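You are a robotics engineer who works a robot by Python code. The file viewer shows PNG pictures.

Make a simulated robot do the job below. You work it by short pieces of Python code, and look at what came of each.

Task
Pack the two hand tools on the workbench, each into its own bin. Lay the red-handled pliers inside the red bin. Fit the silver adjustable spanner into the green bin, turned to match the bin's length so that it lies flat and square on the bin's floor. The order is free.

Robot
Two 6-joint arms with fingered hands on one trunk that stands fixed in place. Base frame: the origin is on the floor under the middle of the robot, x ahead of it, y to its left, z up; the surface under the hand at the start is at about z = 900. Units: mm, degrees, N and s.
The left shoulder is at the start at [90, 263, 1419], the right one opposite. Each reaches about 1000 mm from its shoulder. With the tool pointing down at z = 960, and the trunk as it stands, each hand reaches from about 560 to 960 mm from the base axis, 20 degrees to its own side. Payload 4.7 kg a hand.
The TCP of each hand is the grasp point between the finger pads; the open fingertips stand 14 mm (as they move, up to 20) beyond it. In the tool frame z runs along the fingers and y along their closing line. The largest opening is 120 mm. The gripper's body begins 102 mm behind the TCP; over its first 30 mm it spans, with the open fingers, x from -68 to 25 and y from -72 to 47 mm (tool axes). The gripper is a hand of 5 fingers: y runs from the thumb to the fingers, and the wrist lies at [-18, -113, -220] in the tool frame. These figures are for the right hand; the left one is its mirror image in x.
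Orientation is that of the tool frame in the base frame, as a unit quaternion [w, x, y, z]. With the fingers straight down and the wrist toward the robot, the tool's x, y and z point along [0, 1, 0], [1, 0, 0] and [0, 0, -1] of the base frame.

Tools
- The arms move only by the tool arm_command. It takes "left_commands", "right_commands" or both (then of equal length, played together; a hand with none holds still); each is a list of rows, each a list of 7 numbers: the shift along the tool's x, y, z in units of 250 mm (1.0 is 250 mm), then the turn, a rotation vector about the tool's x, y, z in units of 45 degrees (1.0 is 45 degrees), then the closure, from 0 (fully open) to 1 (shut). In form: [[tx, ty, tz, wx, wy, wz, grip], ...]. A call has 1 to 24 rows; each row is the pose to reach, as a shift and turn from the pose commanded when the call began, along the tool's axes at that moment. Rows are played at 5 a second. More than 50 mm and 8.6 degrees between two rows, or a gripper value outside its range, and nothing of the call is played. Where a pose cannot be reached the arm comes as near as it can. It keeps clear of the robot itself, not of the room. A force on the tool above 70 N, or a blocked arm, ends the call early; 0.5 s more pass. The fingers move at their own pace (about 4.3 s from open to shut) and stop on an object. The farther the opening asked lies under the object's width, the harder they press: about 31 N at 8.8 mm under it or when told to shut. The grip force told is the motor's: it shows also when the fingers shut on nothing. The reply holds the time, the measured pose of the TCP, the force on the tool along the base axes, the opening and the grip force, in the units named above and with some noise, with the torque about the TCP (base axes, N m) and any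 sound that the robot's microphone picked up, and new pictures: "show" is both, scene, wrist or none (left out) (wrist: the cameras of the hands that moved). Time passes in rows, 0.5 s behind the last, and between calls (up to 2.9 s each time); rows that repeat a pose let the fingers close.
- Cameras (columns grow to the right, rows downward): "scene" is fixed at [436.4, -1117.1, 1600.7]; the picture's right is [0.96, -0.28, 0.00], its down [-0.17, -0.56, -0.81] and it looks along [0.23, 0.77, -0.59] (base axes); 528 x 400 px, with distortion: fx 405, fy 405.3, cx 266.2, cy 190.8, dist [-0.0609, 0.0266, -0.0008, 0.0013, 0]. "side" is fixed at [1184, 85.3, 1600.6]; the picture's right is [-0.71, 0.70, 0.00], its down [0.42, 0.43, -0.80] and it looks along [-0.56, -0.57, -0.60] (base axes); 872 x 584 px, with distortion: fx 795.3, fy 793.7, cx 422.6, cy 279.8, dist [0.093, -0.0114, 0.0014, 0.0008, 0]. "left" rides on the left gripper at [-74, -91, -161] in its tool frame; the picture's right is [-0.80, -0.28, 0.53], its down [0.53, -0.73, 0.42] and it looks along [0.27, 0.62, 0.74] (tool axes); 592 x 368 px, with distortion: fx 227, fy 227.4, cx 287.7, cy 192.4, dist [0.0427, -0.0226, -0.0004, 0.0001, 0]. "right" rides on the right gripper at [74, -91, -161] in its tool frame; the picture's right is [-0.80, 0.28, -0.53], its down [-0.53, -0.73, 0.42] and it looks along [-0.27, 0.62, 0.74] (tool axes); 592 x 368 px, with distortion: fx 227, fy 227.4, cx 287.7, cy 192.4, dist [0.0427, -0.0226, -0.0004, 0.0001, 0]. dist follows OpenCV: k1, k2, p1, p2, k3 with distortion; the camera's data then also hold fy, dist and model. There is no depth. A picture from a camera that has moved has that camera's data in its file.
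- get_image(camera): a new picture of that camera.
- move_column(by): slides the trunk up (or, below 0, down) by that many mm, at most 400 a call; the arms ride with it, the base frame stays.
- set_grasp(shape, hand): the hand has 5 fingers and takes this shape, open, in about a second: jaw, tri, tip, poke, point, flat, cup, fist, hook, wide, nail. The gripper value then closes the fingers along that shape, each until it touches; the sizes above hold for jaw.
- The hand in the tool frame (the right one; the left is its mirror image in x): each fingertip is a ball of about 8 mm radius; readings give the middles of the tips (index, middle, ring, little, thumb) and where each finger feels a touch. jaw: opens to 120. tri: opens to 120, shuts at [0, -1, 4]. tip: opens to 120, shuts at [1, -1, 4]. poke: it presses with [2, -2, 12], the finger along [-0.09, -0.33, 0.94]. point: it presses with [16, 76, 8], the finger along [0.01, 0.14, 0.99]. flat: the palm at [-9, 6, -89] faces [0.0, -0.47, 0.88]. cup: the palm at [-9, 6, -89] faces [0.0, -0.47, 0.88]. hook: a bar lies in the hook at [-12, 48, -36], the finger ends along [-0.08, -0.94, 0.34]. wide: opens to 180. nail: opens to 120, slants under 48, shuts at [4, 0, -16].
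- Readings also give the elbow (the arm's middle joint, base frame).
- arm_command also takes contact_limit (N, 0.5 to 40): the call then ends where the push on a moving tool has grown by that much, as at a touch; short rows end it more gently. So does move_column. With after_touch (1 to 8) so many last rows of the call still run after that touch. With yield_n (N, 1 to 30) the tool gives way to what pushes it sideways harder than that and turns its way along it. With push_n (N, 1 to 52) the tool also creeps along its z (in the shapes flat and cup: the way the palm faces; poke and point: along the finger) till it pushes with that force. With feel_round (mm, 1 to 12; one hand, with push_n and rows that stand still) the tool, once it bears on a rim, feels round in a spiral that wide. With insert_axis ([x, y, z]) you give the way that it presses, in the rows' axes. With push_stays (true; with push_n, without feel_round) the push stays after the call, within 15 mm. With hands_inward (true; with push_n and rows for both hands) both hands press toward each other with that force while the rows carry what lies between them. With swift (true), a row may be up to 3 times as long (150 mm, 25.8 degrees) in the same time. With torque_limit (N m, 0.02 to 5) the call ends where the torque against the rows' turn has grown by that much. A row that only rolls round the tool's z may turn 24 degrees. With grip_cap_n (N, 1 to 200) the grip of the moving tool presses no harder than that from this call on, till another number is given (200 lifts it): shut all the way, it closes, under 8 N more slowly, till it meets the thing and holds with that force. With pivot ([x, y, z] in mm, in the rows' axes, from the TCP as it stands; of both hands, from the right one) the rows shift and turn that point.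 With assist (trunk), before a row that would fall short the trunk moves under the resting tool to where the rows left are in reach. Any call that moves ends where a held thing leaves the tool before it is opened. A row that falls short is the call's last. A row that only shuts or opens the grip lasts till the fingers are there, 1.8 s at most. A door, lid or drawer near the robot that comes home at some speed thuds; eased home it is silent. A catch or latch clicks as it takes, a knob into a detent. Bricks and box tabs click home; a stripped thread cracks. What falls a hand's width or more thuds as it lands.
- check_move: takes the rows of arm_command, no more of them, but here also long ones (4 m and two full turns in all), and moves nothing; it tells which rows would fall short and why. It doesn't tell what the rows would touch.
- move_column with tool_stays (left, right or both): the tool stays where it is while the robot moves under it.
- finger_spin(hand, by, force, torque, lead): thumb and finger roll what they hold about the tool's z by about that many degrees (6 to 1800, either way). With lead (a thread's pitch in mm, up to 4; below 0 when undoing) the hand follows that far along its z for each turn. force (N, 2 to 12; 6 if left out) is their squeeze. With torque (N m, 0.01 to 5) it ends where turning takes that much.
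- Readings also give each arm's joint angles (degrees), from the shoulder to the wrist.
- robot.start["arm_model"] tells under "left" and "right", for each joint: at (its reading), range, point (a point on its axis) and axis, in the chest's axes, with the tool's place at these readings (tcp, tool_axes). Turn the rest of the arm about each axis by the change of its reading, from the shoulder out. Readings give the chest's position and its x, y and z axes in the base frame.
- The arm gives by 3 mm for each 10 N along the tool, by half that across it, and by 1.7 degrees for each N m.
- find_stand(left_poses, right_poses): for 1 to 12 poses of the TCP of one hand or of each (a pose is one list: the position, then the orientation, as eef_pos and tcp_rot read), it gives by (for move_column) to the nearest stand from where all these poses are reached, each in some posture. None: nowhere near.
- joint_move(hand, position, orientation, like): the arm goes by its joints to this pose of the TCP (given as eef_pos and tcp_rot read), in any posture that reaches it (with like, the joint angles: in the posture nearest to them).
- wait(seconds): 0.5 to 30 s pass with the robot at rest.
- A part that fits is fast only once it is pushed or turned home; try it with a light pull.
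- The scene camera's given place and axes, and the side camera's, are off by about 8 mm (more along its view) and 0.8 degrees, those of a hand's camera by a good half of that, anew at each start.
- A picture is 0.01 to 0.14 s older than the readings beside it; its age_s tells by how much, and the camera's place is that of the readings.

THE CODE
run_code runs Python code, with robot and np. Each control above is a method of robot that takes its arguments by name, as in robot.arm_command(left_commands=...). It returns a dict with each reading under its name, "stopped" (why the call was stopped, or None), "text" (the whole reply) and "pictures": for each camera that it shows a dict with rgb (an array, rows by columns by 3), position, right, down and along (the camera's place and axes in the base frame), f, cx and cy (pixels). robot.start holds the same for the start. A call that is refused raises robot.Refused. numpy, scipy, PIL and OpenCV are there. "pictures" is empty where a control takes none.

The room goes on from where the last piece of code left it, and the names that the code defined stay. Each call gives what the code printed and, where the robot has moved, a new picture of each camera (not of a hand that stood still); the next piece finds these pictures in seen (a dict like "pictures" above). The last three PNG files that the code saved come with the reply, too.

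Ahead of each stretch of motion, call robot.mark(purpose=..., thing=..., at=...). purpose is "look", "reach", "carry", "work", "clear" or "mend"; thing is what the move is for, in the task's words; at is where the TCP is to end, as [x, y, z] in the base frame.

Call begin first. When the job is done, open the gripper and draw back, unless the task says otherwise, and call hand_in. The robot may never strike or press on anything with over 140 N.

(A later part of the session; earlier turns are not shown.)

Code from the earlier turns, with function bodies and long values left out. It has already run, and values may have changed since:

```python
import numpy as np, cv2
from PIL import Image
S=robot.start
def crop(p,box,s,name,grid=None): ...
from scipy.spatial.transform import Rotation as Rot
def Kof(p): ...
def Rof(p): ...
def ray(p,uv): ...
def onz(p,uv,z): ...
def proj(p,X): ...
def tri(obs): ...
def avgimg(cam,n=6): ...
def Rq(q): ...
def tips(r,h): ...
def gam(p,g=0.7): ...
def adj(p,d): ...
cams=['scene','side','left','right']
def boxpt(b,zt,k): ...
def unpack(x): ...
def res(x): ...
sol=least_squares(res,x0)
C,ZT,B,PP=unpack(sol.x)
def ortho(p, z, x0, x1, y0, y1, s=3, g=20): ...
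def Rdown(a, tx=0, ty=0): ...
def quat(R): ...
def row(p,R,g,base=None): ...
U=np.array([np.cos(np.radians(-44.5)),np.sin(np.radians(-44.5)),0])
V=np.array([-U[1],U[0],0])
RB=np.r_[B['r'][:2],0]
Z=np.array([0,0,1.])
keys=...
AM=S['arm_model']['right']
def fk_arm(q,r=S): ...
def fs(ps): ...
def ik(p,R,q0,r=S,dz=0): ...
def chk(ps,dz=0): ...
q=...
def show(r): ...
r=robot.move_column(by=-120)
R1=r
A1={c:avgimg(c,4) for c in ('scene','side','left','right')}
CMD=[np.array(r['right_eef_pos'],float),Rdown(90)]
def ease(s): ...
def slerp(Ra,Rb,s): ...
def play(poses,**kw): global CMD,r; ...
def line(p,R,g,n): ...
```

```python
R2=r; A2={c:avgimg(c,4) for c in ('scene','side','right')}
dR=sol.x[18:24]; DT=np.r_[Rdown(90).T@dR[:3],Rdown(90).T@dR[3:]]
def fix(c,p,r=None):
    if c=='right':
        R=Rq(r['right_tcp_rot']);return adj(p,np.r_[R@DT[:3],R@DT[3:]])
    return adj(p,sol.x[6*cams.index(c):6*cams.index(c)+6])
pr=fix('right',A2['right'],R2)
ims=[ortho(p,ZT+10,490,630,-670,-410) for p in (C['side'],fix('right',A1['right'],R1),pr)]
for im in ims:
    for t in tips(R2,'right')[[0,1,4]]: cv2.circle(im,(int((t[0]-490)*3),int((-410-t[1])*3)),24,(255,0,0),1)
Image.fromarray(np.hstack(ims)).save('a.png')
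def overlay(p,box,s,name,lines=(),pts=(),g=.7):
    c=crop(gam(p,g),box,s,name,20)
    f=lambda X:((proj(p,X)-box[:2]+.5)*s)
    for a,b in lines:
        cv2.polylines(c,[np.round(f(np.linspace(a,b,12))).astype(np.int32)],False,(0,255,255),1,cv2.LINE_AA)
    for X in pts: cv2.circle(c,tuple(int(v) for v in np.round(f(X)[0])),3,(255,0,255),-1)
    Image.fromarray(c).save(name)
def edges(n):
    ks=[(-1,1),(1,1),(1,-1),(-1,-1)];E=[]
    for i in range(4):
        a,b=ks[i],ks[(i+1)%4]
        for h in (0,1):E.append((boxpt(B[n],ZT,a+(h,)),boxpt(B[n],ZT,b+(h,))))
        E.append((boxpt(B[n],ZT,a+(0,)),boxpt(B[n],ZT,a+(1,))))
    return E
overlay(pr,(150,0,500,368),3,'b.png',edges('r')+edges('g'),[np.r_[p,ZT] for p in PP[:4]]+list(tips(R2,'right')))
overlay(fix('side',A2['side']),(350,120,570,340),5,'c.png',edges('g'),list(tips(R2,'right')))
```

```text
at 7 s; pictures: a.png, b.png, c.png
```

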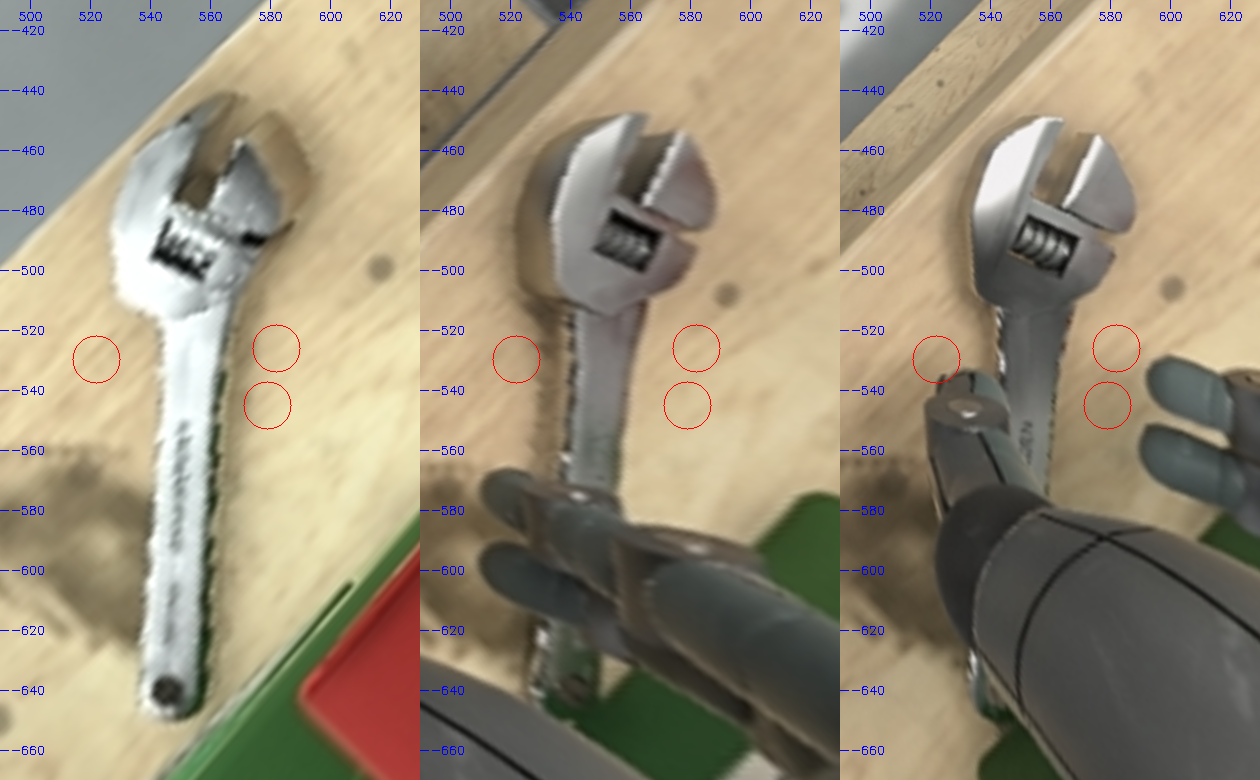

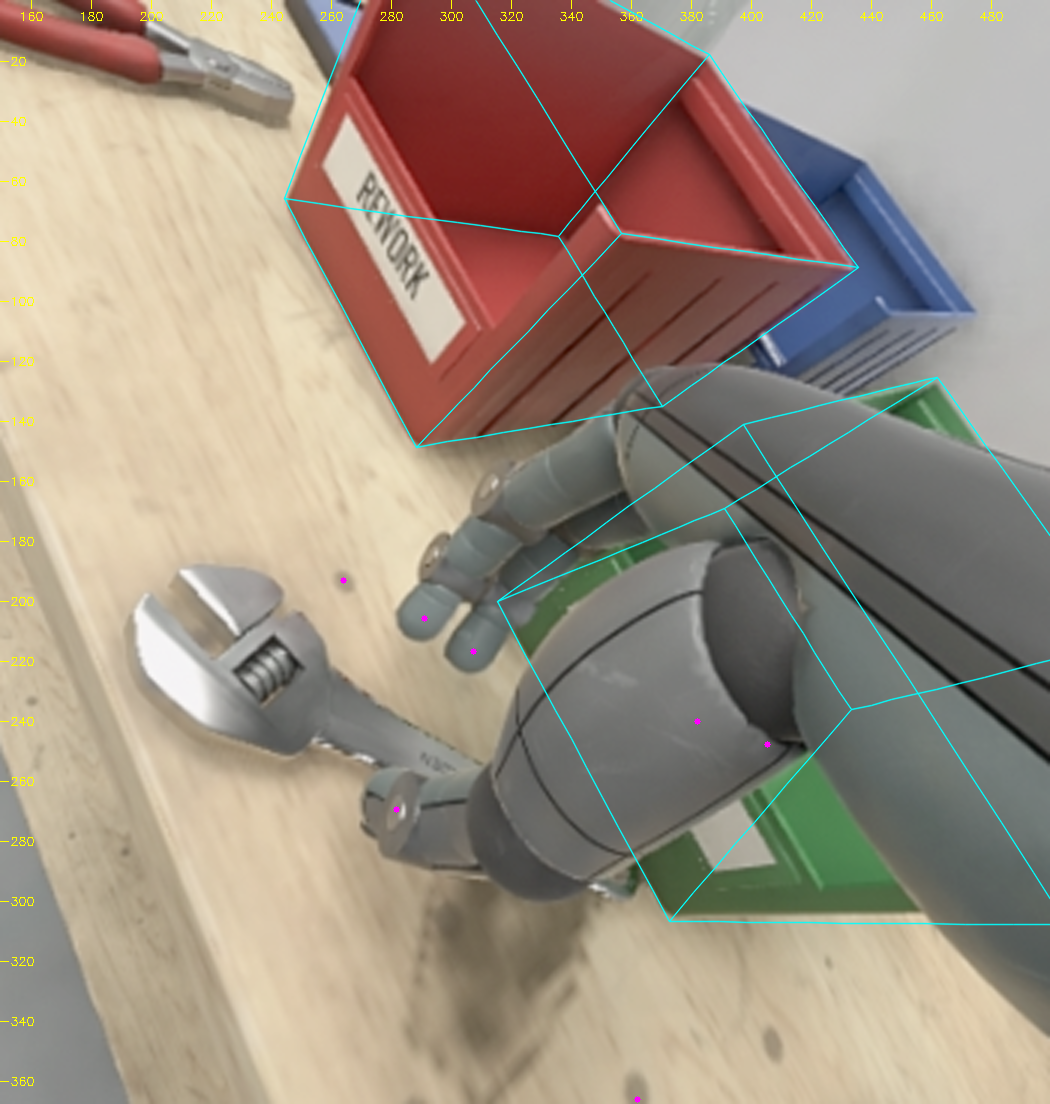

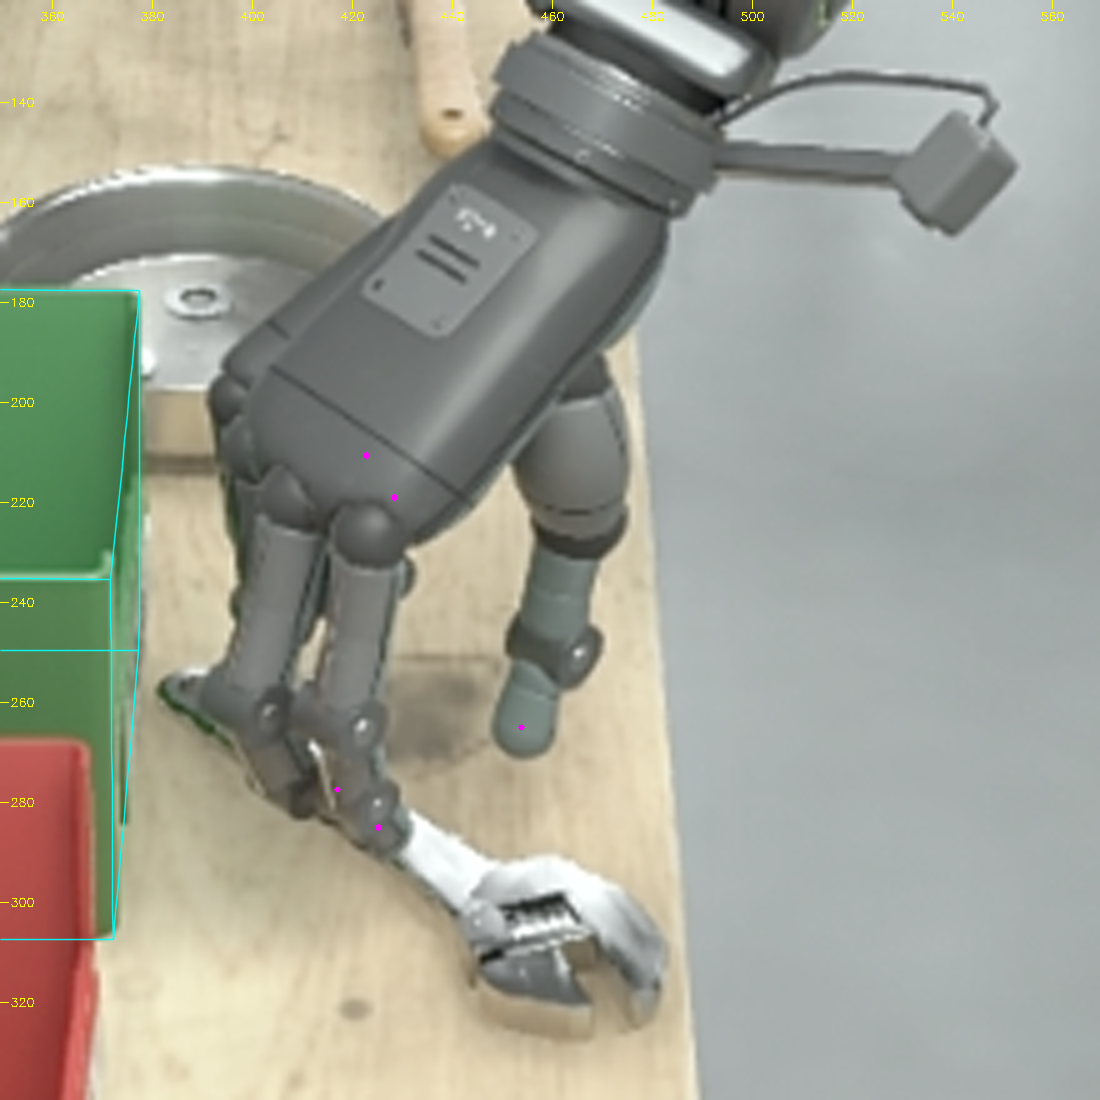

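```python
CMD[0]=np.array(R2['right_eef_pos'],float)
robot.mark(purpose='reach',thing='silver adjustable spanner',at=[554,-531,914])
play(line([553.8,-531,913.0],Rdown(84.4),.66,8),contact_limit=3);print(r['text'])
```

```text
stopped stopped in row 8 (right hand): the force on the tool changed by as much as was asked; the commanded pose now lies on the row's line, as far along as the tool got
t 9.4
right_eef_pos [552.8, -531.4, 915.2]
right_tcp_rot [-0.001, 0.741, 0.672, 0.0]
right_force [0.4, 0.5, 1.1]
right_torque [0.03, -0.01, 0.0]
right_grip_width 40.2
right_grasp_force 0.0
right_fingertips [[9.8, 27.5, 5.1], [-9.8, 28.2, 5.0], [-30.2, -8.2, -65.8], [-43.4, -8.9, -72.6], [-0.2, -30.1, 4.8]]
right_joint angles [4.5, 57.8, 0.0, 113.3, 44.7, -73.1, 27.4]
right_elbow [129.3, -624.9, 1063.6]
chest position [4.2, -3.4, 1284.4]
* right_touch [[15.1, 29.0, 14.3], None, None, None, [4.4, -33.7, 15.1]]
* right joints allow a turn about the tool's z of [60.0, -110.0]
* stopped in row 8 (right hand) the force on the tool changed by as much as was asked; the commanded pose now lies on the row's line, as far along as the tool got
aim [ 552.8 -531.4  915.2] rot err [ 0.08  0.08 -0.01]
t: 9.4
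left_eef_pos: [707.7, -54.4, 1160.6]
left_tcp_rot: [-0.001, 0.707, 0.707, 0.0]
left_force: [-0.2, -0.3, 0.6]
left_torque: [-0.01, 0.01, -0.05]
left_grip_width: 119.4
left_grasp_force: 0.1
left_shape: jaw
left_fingertips: [[-6.6, 68.8, 4.6], [13.0, 68.1, 5.7], [32.9, 69.3, -0.2], [50.8, 67.8, -22.6], [0.3, -68.4, 2.5]]
left_joint angles: [65.8, -16.5, 0.0, 89.2, -18.3, -115.8, 17.9]
left_elbow: [428.2, 71.1, 1117.8]
right_eef_pos: [552.8, -531.4, 915.2]
right_tcp_rot: [-0.001, 0.741, 0.672, 0.0]
right_force: [0.4, 0.5, 1.1]
right_torque: [0.03, -0.01, 0.0]
right_grip_width: 40.2
right_grasp_force: 0.0
right_shape: tri
right_fingertips: [[9.8, 27.5, 5.1], [-9.8, 28.2, 5.0], [-30.2, -8.2, -65.8], [-43.4, -8.9, -72.6], [-0.2, -30.1, 4.8]]
right_touch: [[15.1, 29.0, 14.3], -, -, -, [4.4, -33.7, 15.1]]
right_joint angles: [4.5, 57.8, 0.0, 113.3, 44.7, -73.1, 27.4]
right_elbow: [129.3, -624.9, 1063.6]
right joints allow a turn about the tool's z of: [60.0, -110.0]
trunk travel left (down, up): [-763.0, 177.0]
chest position: [4.2, -3.4, 1284.4]
chest axes: [[1.0, 0.0, -0.0037], [0.0, 1.0, 0.0026], [0.0037, -0.0026, 1.0]]
stopped in row 8 (right hand): the force on the tool changed by as much as was asked; the commanded pose now lies on the row's line, as far along as the tool got
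at 9 s; pictures: scene, right, side
```

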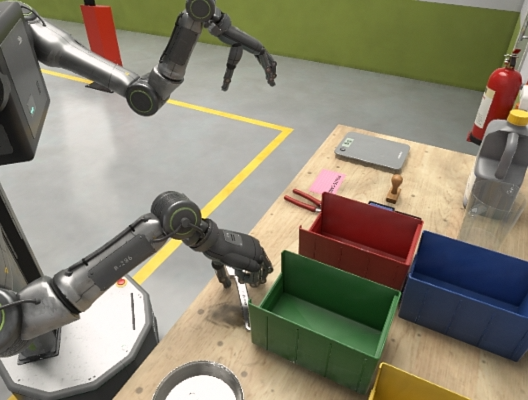

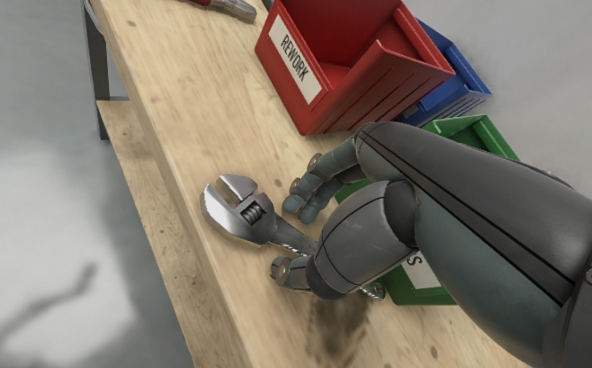

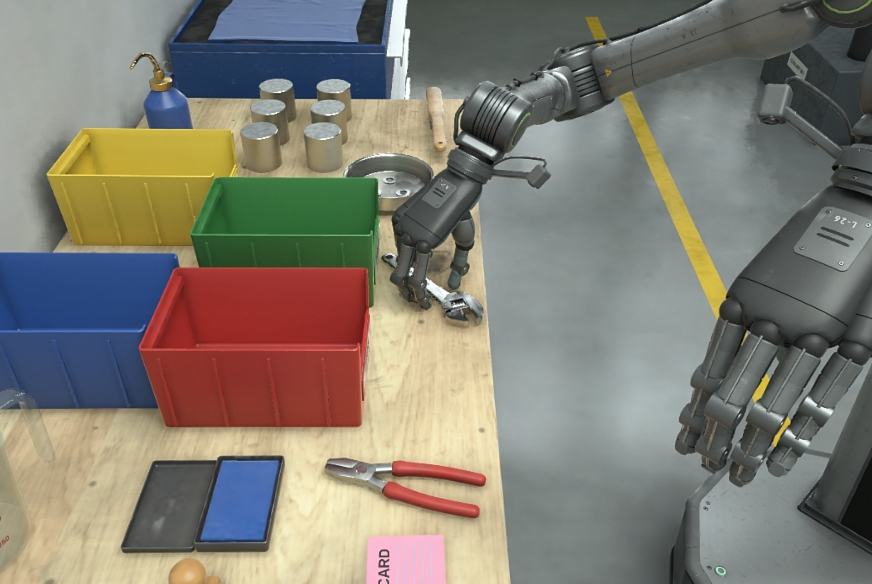

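```python
play([(CMD[0]+np.array([.8,0,-.2]),CMD[1],1.0)]*5);
```

```text
stopped None
t 11.7
right_eef_pos [555.7, -531.1, 920.0]
right_tcp_rot [0.001, 0.741, 0.671, -0.001]
right_force [0.6, -3.4, 11.6]
right_torque [-0.05, -0.01, -0.13]
right_grip_width 10.7
right_grasp_force 31.1
right_fingertips [[9.8, 11.1, 2.3], [-9.4, 13.1, 4.6], [-29.2, -7.4, -76.1], [-43.6, -7.0, -82.8], [-1.3, -9.9, 1.1]]
right_joint angles [4.9, 58.0, 0.0, 113.4, 44.6, -73.5, 27.7]
right_elbow [131.7, -629.0, 1063.8]
chest position [4.0, -3.4, 1286.3]
* left_mean force [0.34, 0.1, -0.18]
* right_mean force [0.19, -1.82, 10.64]
* right_touch [[12.7, 10.4, 10.4], [-4.4, 8.8, 11.6], None, None, [0.3, -11.9, 10.7]]
* right joints allow a turn about the tool's z of [60.0, -110.0]
aim [ 553.6 -531.4  915. ] rot err [-0.01 -0.16  0.08]
at 12 s; pictures: scene, right, side
```

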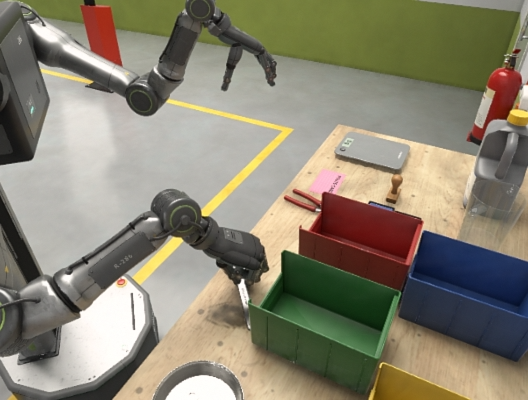

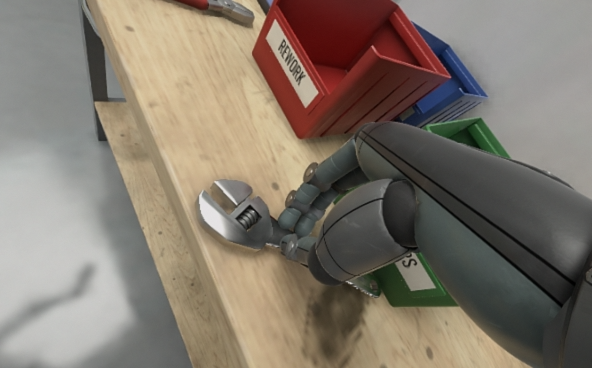

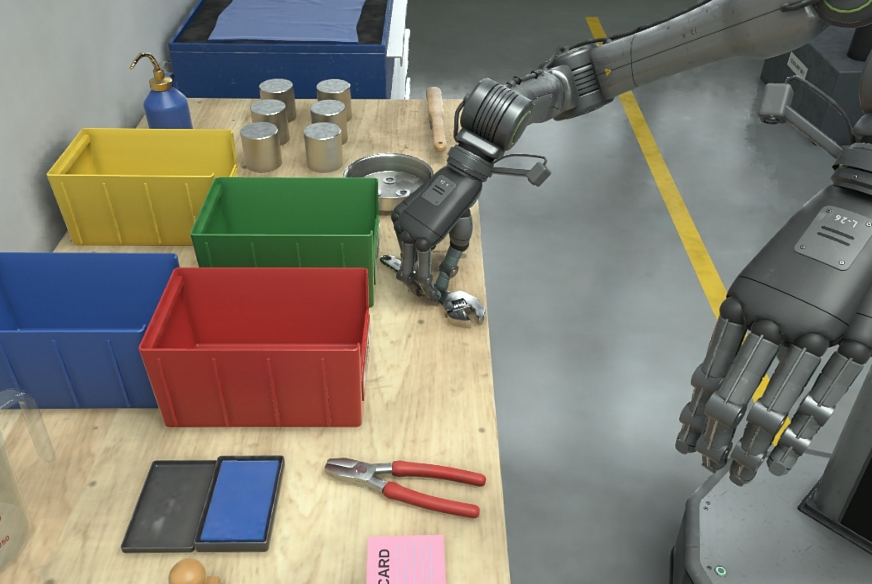

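```python
R3=r; A3={c:avgimg(c,4) for c in ('scene','side','right')}
crop(gam(A3['right']),(180,150,400,320),5,'a.png',20)
crop(gam(A3['side']),(370,220,500,335),8,'b.png',20)
ims=[ortho(p,ZT+10,490,630,-670,-410) for p in (C['side'],fix('side',A3['side']),fix('right',A3['right'],R3))]
Image.fromarray(np.hstack(ims)).save('c.png')
```

```text
at 12 s; pictures: a.png, b.png, c.png
```

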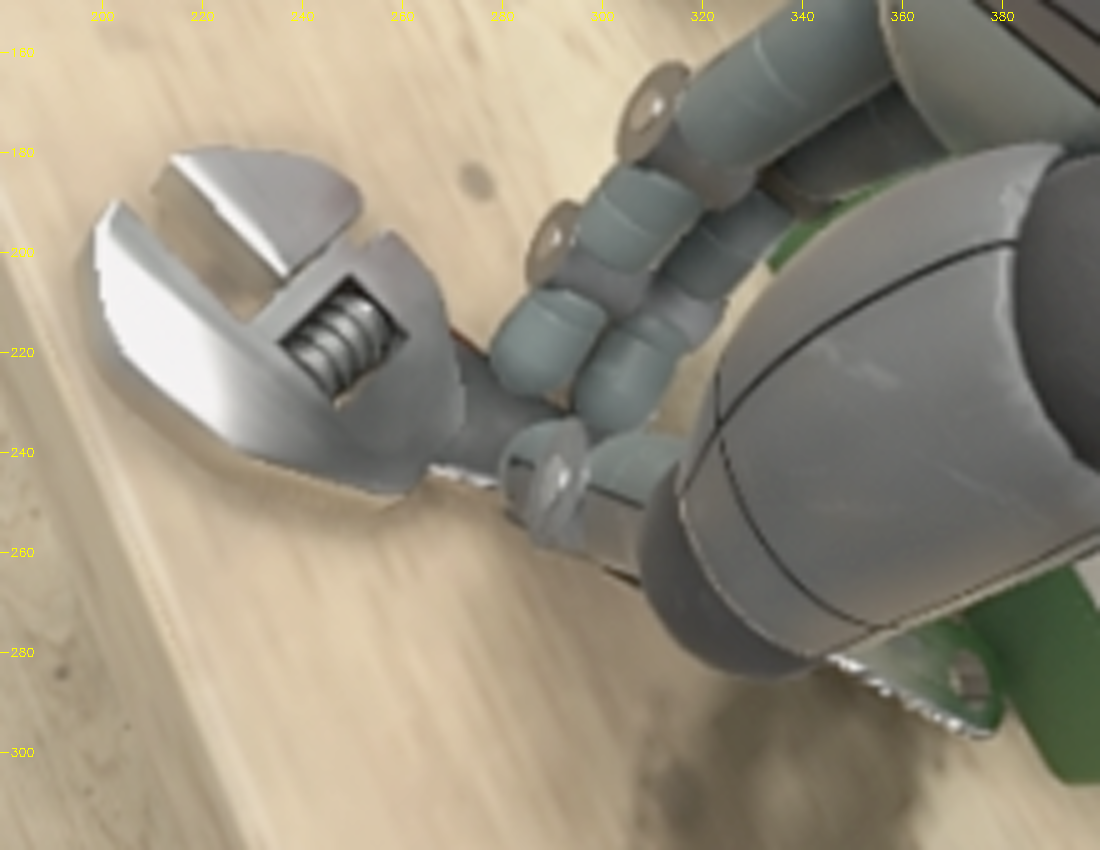

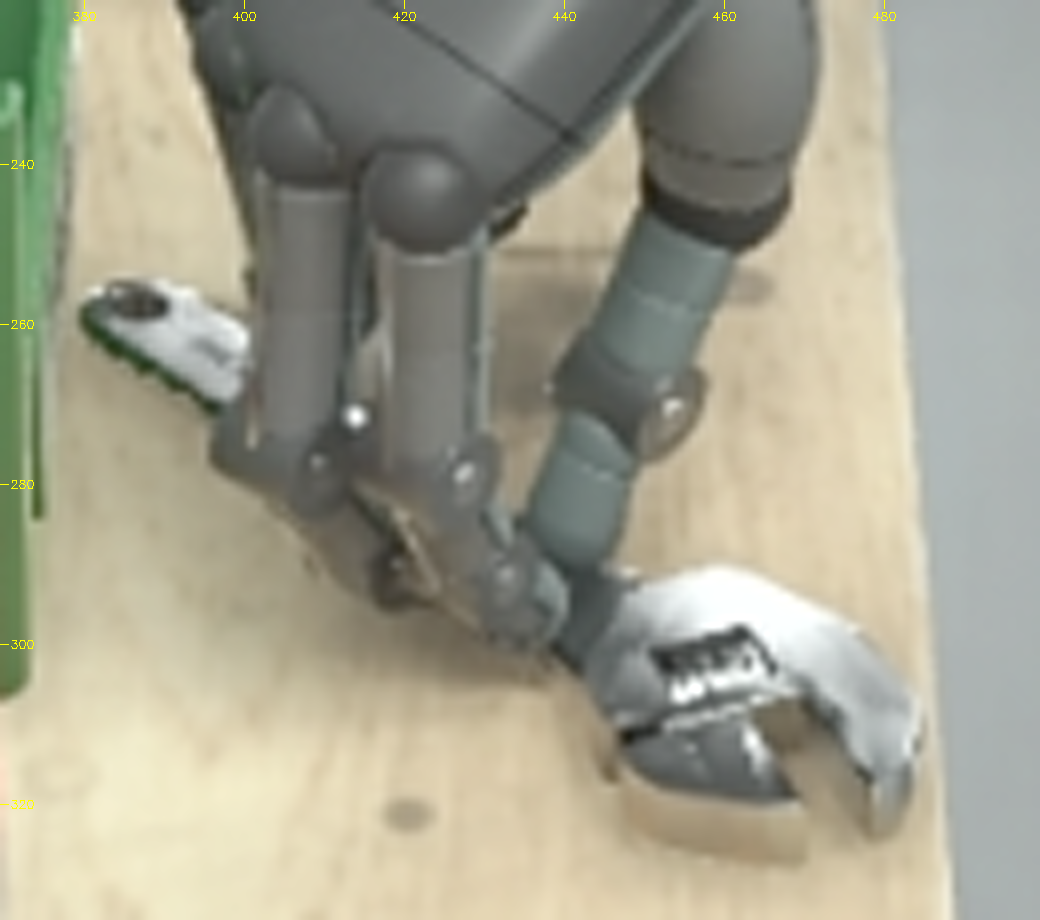

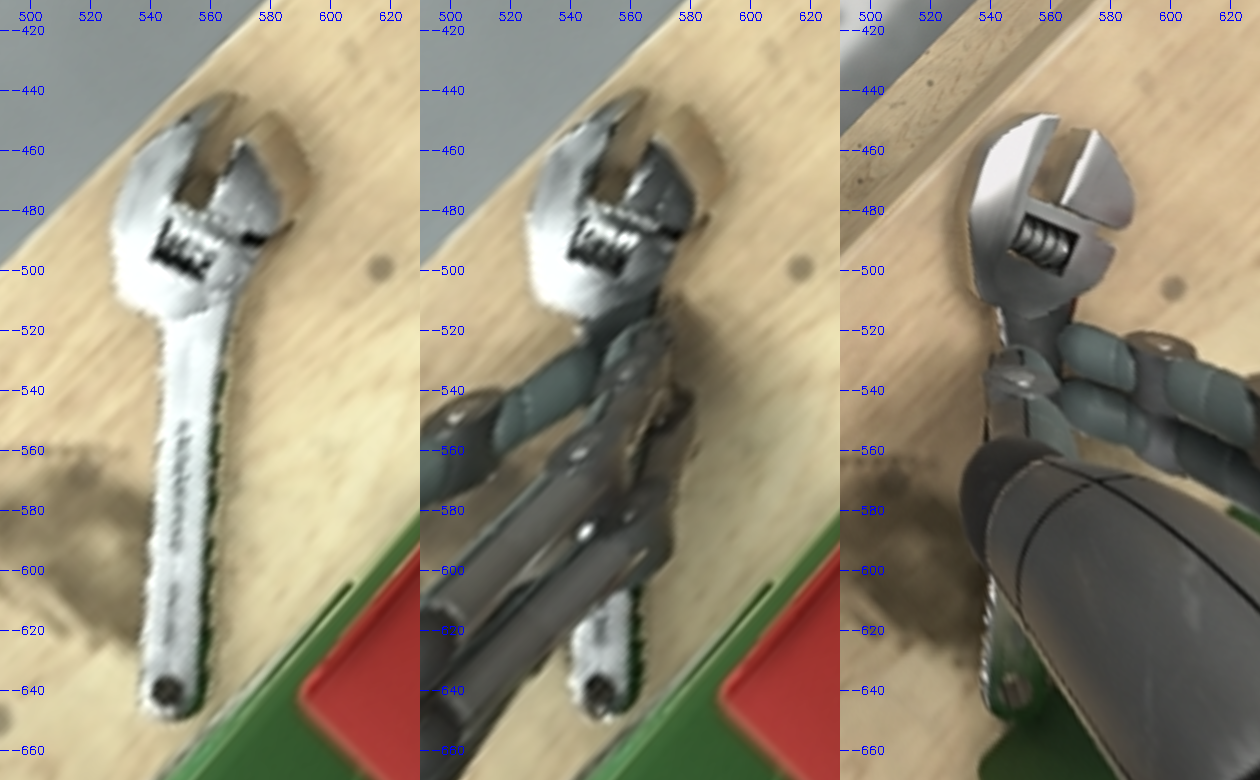

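```python
robot.mark(purpose='mend',thing='silver adjustable spanner',at=[555,-528,940])
p0=CMD[0].copy();p1=np.array([555,-528,940.])
play([(p0+(p1-p0)*s,slerp(CMD[1],Rdown(86.1),s),.68) for s in (.05,.15,.35,.65,.9,1)])
r=robot.set_grasp(shape='nail',hand='right');show(r)
```

```text
stopped None
t 13.4
right_eef_pos [554.7, -527.5, 939.8]
right_tcp_rot [0.0, 0.73, 0.683, 0.0]
right_force [0.3, -0.4, 0.5]
right_torque [0.0, -0.01, 0.01]
right_grip_width 38.9
right_grasp_force 0.1
right_fingertips [[10.4, 27.3, 5.6], [-9.5, 27.3, 5.0], [-30.4, -8.2, -65.8], [-42.1, -9.4, -73.8], [-0.5, -29.2, 3.7]]
right_joint angles [5.9, 60.5, 0.0, 114.8, 47.7, -74.0, 27.8]
right_elbow [135.9, -635.8, 1081.0]
chest position [5.4, -3.0, 1286.0]
* right joints allow a turn about the tool's z of [50.0, -100.0]
aim [ 555. -528.  940.] rot err [ 0.    0.   -0.09]
stopped None
t 14.3
right_eef_pos [554.7, -527.9, 939.6]
right_tcp_rot [0.0, 0.73, 0.683, 0.0]
right_force [0.4, 0.0, 0.6]
right_torque [-0.03, 0.01, 0.0]
right_grip_width 109.3
right_grasp_force 0.0
right_fingertips [[0.3, 67.0, 2.9], [-11.1, -4.2, -50.4], [-30.4, -8.2, -65.8], [-42.1, -9.4, -73.8], [0.2, -68.9, 2.8]]
right_joint angles [5.8, 60.5, 0.0, 114.8, 47.7, -73.9, 27.7]
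right_elbow [135.9, -635.8, 1081.0]
chest position [5.4, -3.1, 1286.0]
at 14 s; pictures: scene, right, side
```

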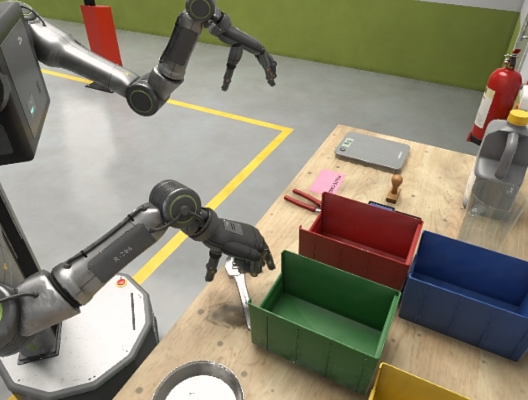

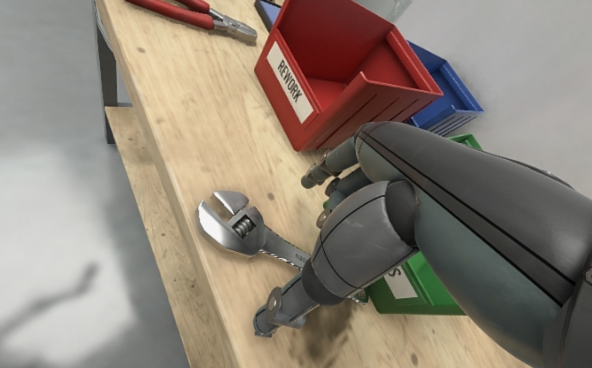

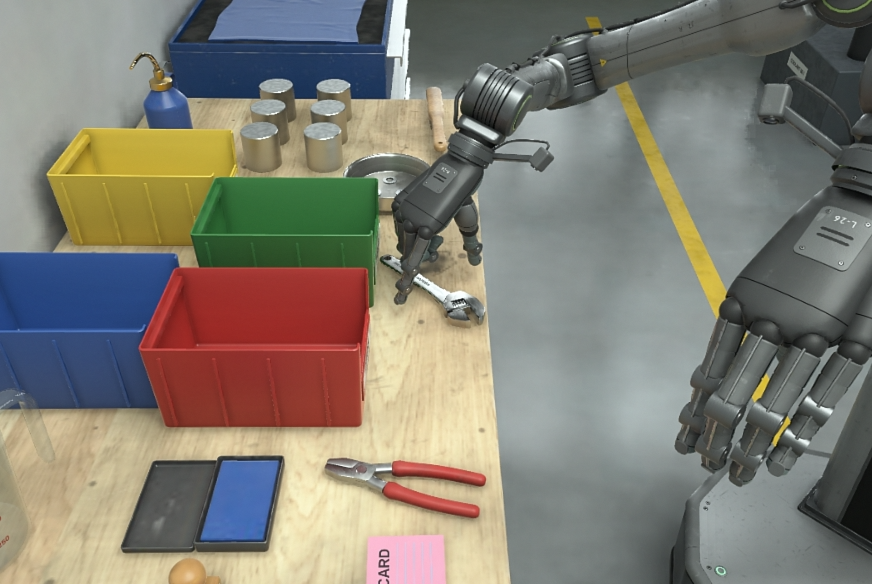

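```python
R4=r; A4={c:avgimg(c,4) for c in ('scene','side','right')}
robot.mark(purpose='mend',thing='silver adjustable spanner',at=[554.5,-528,897])
p0=CMD[0].copy();p1=np.array([554.7,-528,919.])
play([(p0+(p1-p0)*s**1.6,Rdown(86.1),.73) for s in np.arange(1,17)/16])
R5=r; A5={c:avgimg(c,4) for c in ('side','right')}
ims=[ortho(p,ZT+10,490,630,-670,-410) for p in (fix('side',A4['side']),fix('right',A4['right'],R4),fix('right',A5['right'],R5))]
for im in ims:
    for t in tips(R5,'right')[[0,4]]: cv2.circle(im,(int((t[0]-490)*3),int((-410-t[1])*3)),24,(255,0,0),1)
Image.fromarray(np.hstack(ims)).save('a.png');print(tips(R5,'right'))
crop(gam(A5['side']),(370,220,500,335),8,'b.png',20);
```

```text
stopped None
t 24.3
right_eef_pos [555.6, -527.4, 918.5]
right_tcp_rot [0.0, 0.73, 0.683, 0.0]
right_force [0.0, 0.8, 0.3]
right_torque [0.0, 0.02, 0.0]
right_grip_width 32.8
right_grasp_force 0.0
right_fingertips [[1.4, 25.1, -15.6], [-11.6, -5.5, -56.0], [-29.4, -9.0, -65.5], [-43.7, -9.7, -73.6], [3.1, -26.2, -17.6]]
right_joint angles [5.0, 57.9, 0.0, 113.5, 45.6, -73.1, 25.9]
right_elbow [132.3, -626.1, 1060.7]
chest position [5.5, -3.1, 1286.0]
* right joints allow a turn about the tool's z of [60.0, -110.0]
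aim [ 554.7 -528.   919. ] rot err [ 0.    0.   -0.09]
[[ 580.74 -527.67  934.1 ]
 [ 549.34 -538.61  974.5 ]
 [ 544.67 -556.14  984.  ]
 [ 543.02 -570.36  992.1 ]
 [ 529.66 -522.57  936.1 ]]
at 24 s; pictures: scene, right, side, a.png, b.png
```

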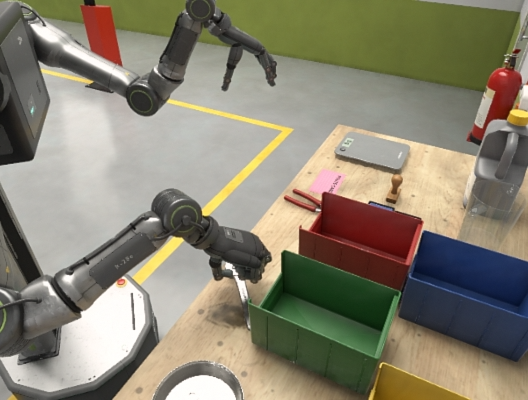

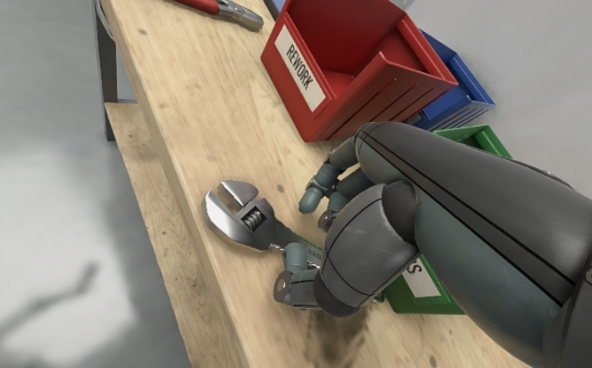

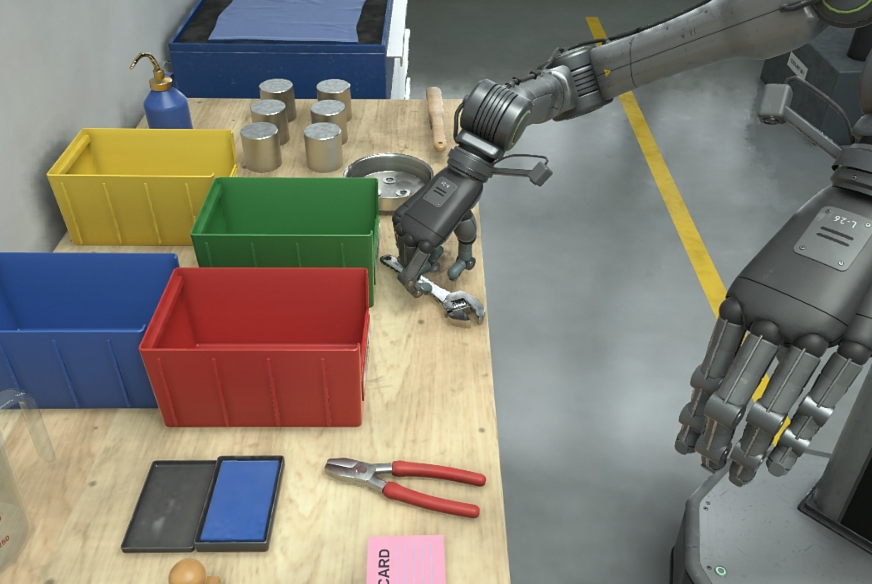

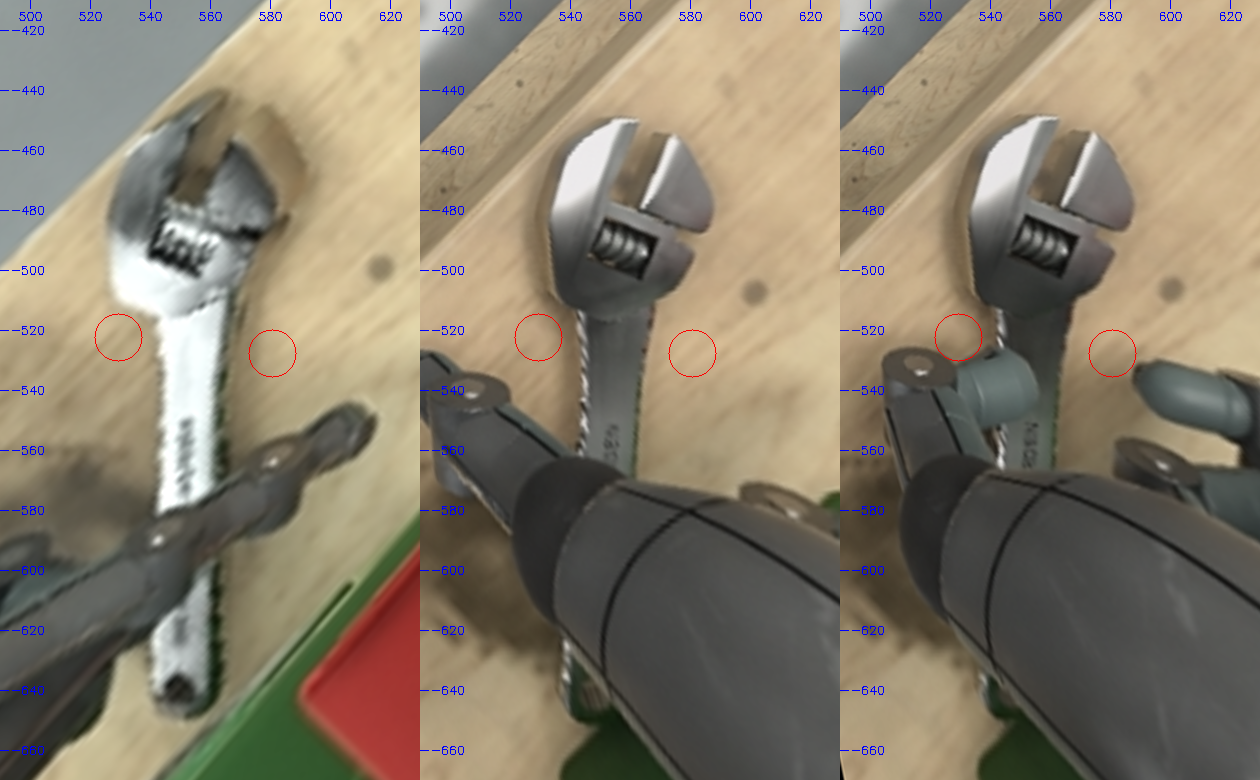

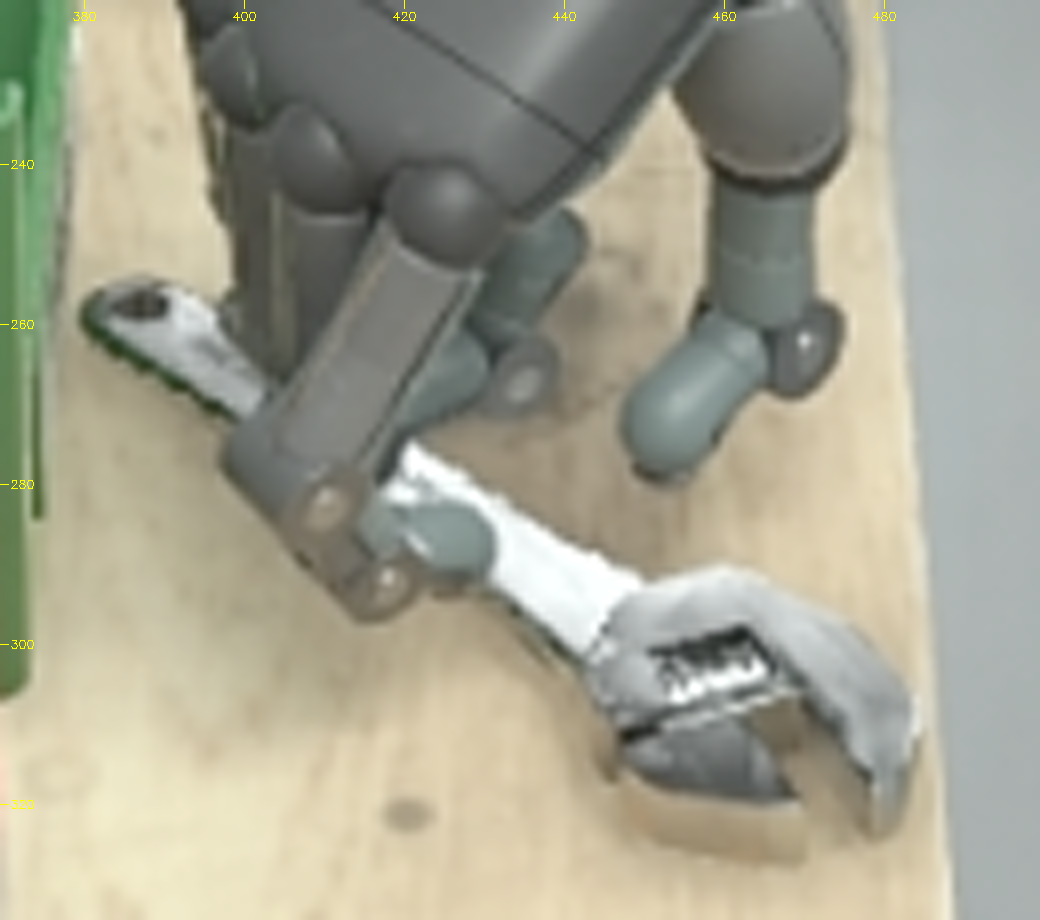

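```python
CMD[0]=np.array(R5['right_eef_pos'],float)
play(line([554.7,-528.5,899.5],Rdown(86.1),.73,4))
play([(CMD[0],CMD[1],.73)]*5,push_n=3);
```

```text
stopped None
t 25.5
right_eef_pos [555.1, -528.8, 898.7]
right_tcp_rot [0.0, 0.73, 0.683, 0.0]
right_force [0.2, -0.4, 0.0]
right_torque [0.0, 0.02, 0.03]
right_grip_width 32.8
right_grasp_force 0.0
right_fingertips [[1.4, 25.1, -15.6], [-11.6, -5.5, -56.0], [-29.4, -9.0, -65.5], [-43.7, -9.7, -73.6], [3.1, -26.2, -17.6]]
right_joint angles [4.0, 55.9, 0.0, 112.1, 44.1, -71.7, 24.2]
right_elbow [127.2, -618.5, 1046.9]
chest position [5.4, -3.0, 1286.0]
* right joints allow a turn about the tool's z of [60.0, -110.0]
aim [ 554.7 -528.5  899.5] rot err [ 0.    0.   -0.09]
stopped None
t 26.8
right_eef_pos [553.9, -528.9, 894.5]
right_tcp_rot [0.0, 0.73, 0.683, 0.0]
right_force [-0.1, -0.5, -0.1]
right_torque [0.02, -0.02, 0.01]
right_grip_width 32.8
right_grasp_force 0.1
right_fingertips [[1.4, 25.1, -15.6], [-11.6, -5.5, -56.0], [-29.4, -9.0, -65.5], [-43.7, -9.7, -73.6], [3.1, -26.2, -17.6]]
right_joint angles [3.8, 55.2, 0.0, 111.8, 43.6, -71.4, 23.7]
right_elbow [125.6, -615.4, 1045.5]
chest position [5.3, -3.0, 1286.0]
* left_mean force [-0.11, -0.08, -0.1]
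* right_mean force [-0.16, -0.09, 0.1]
* right_touch [[7.1, 19.2, -6.1], None, None, None, None]
* right joints allow a turn about the tool's z of [60.0, -110.0]
aim [ 553.9 -528.9  894.5] rot err [ 0.    0.   -0.09]
at 27 s; pictures: scene, right, side
```

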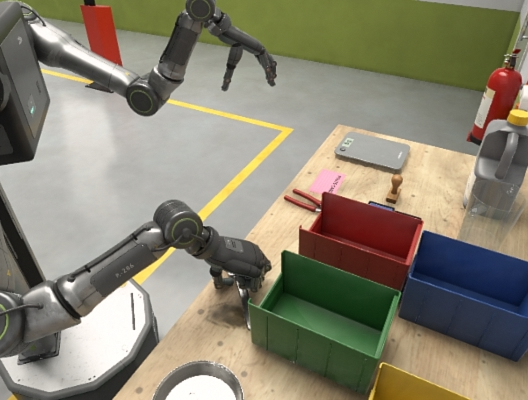

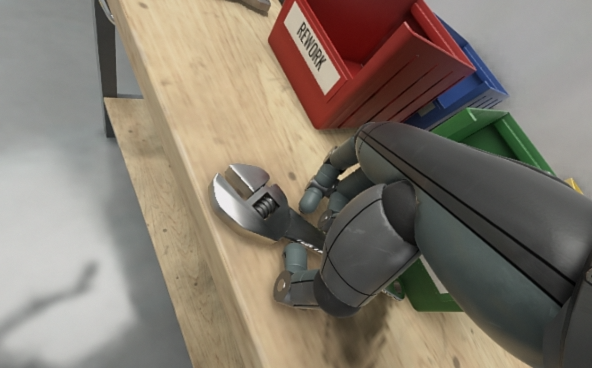

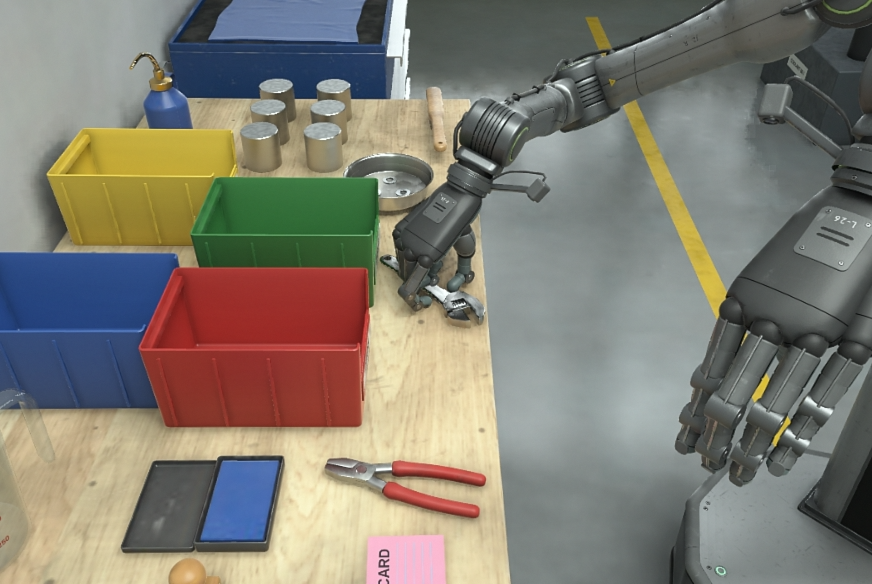

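```python
play([(CMD[0],CMD[1],.73)]*3+[(CMD[0],CMD[1],1.0)]*4,push_n=4,grip_cap_n=14)
R6=r; A6={c:avgimg(c,4) for c in ('side','right')}
crop(gam(A6['right']),(190,140,410,310),5,'a.png',20)
crop(gam(A6['side']),(370,220,500,335),8,'b.png',20);
```

```text
stopped None
t 29.6
right_eef_pos [554.4, -530.2, 892.3]
right_tcp_rot [0.0, 0.73, 0.683, 0.001]
right_force [-1.0, -0.8, 5.5]
right_torque [0.03, -0.05, 0.0]
right_grip_width 19.7
right_grasp_force 14.1
right_fingertips [[3.4, 16.9, -15.9], [-9.8, -2.9, -69.7], [-30.3, -5.9, -77.4], [-43.8, -6.7, -83.8], [1.3, -20.4, -17.4]]
right_joint angles [3.7, 55.1, 0.0, 111.5, 43.5, -71.1, 23.5]
right_elbow [126.1, -616.6, 1044.0]
chest position [3.9, -2.0, 1285.2]
* left_mean force [0.06, -0.01, -0.12]
* right_mean force [0.44, -0.54, 3.47]
* right_touch [[5.2, 11.9, -14.4], None, None, None, [3.8, -14.5, -17.1]]
* right joints allow a turn about the tool's z of [60.0, -110.0]
aim [ 554.4 -530.2  892.3] rot err [-0.08  0.08 -0.09]
at 30 s; pictures: scene, right, side, a.png, b.png
```

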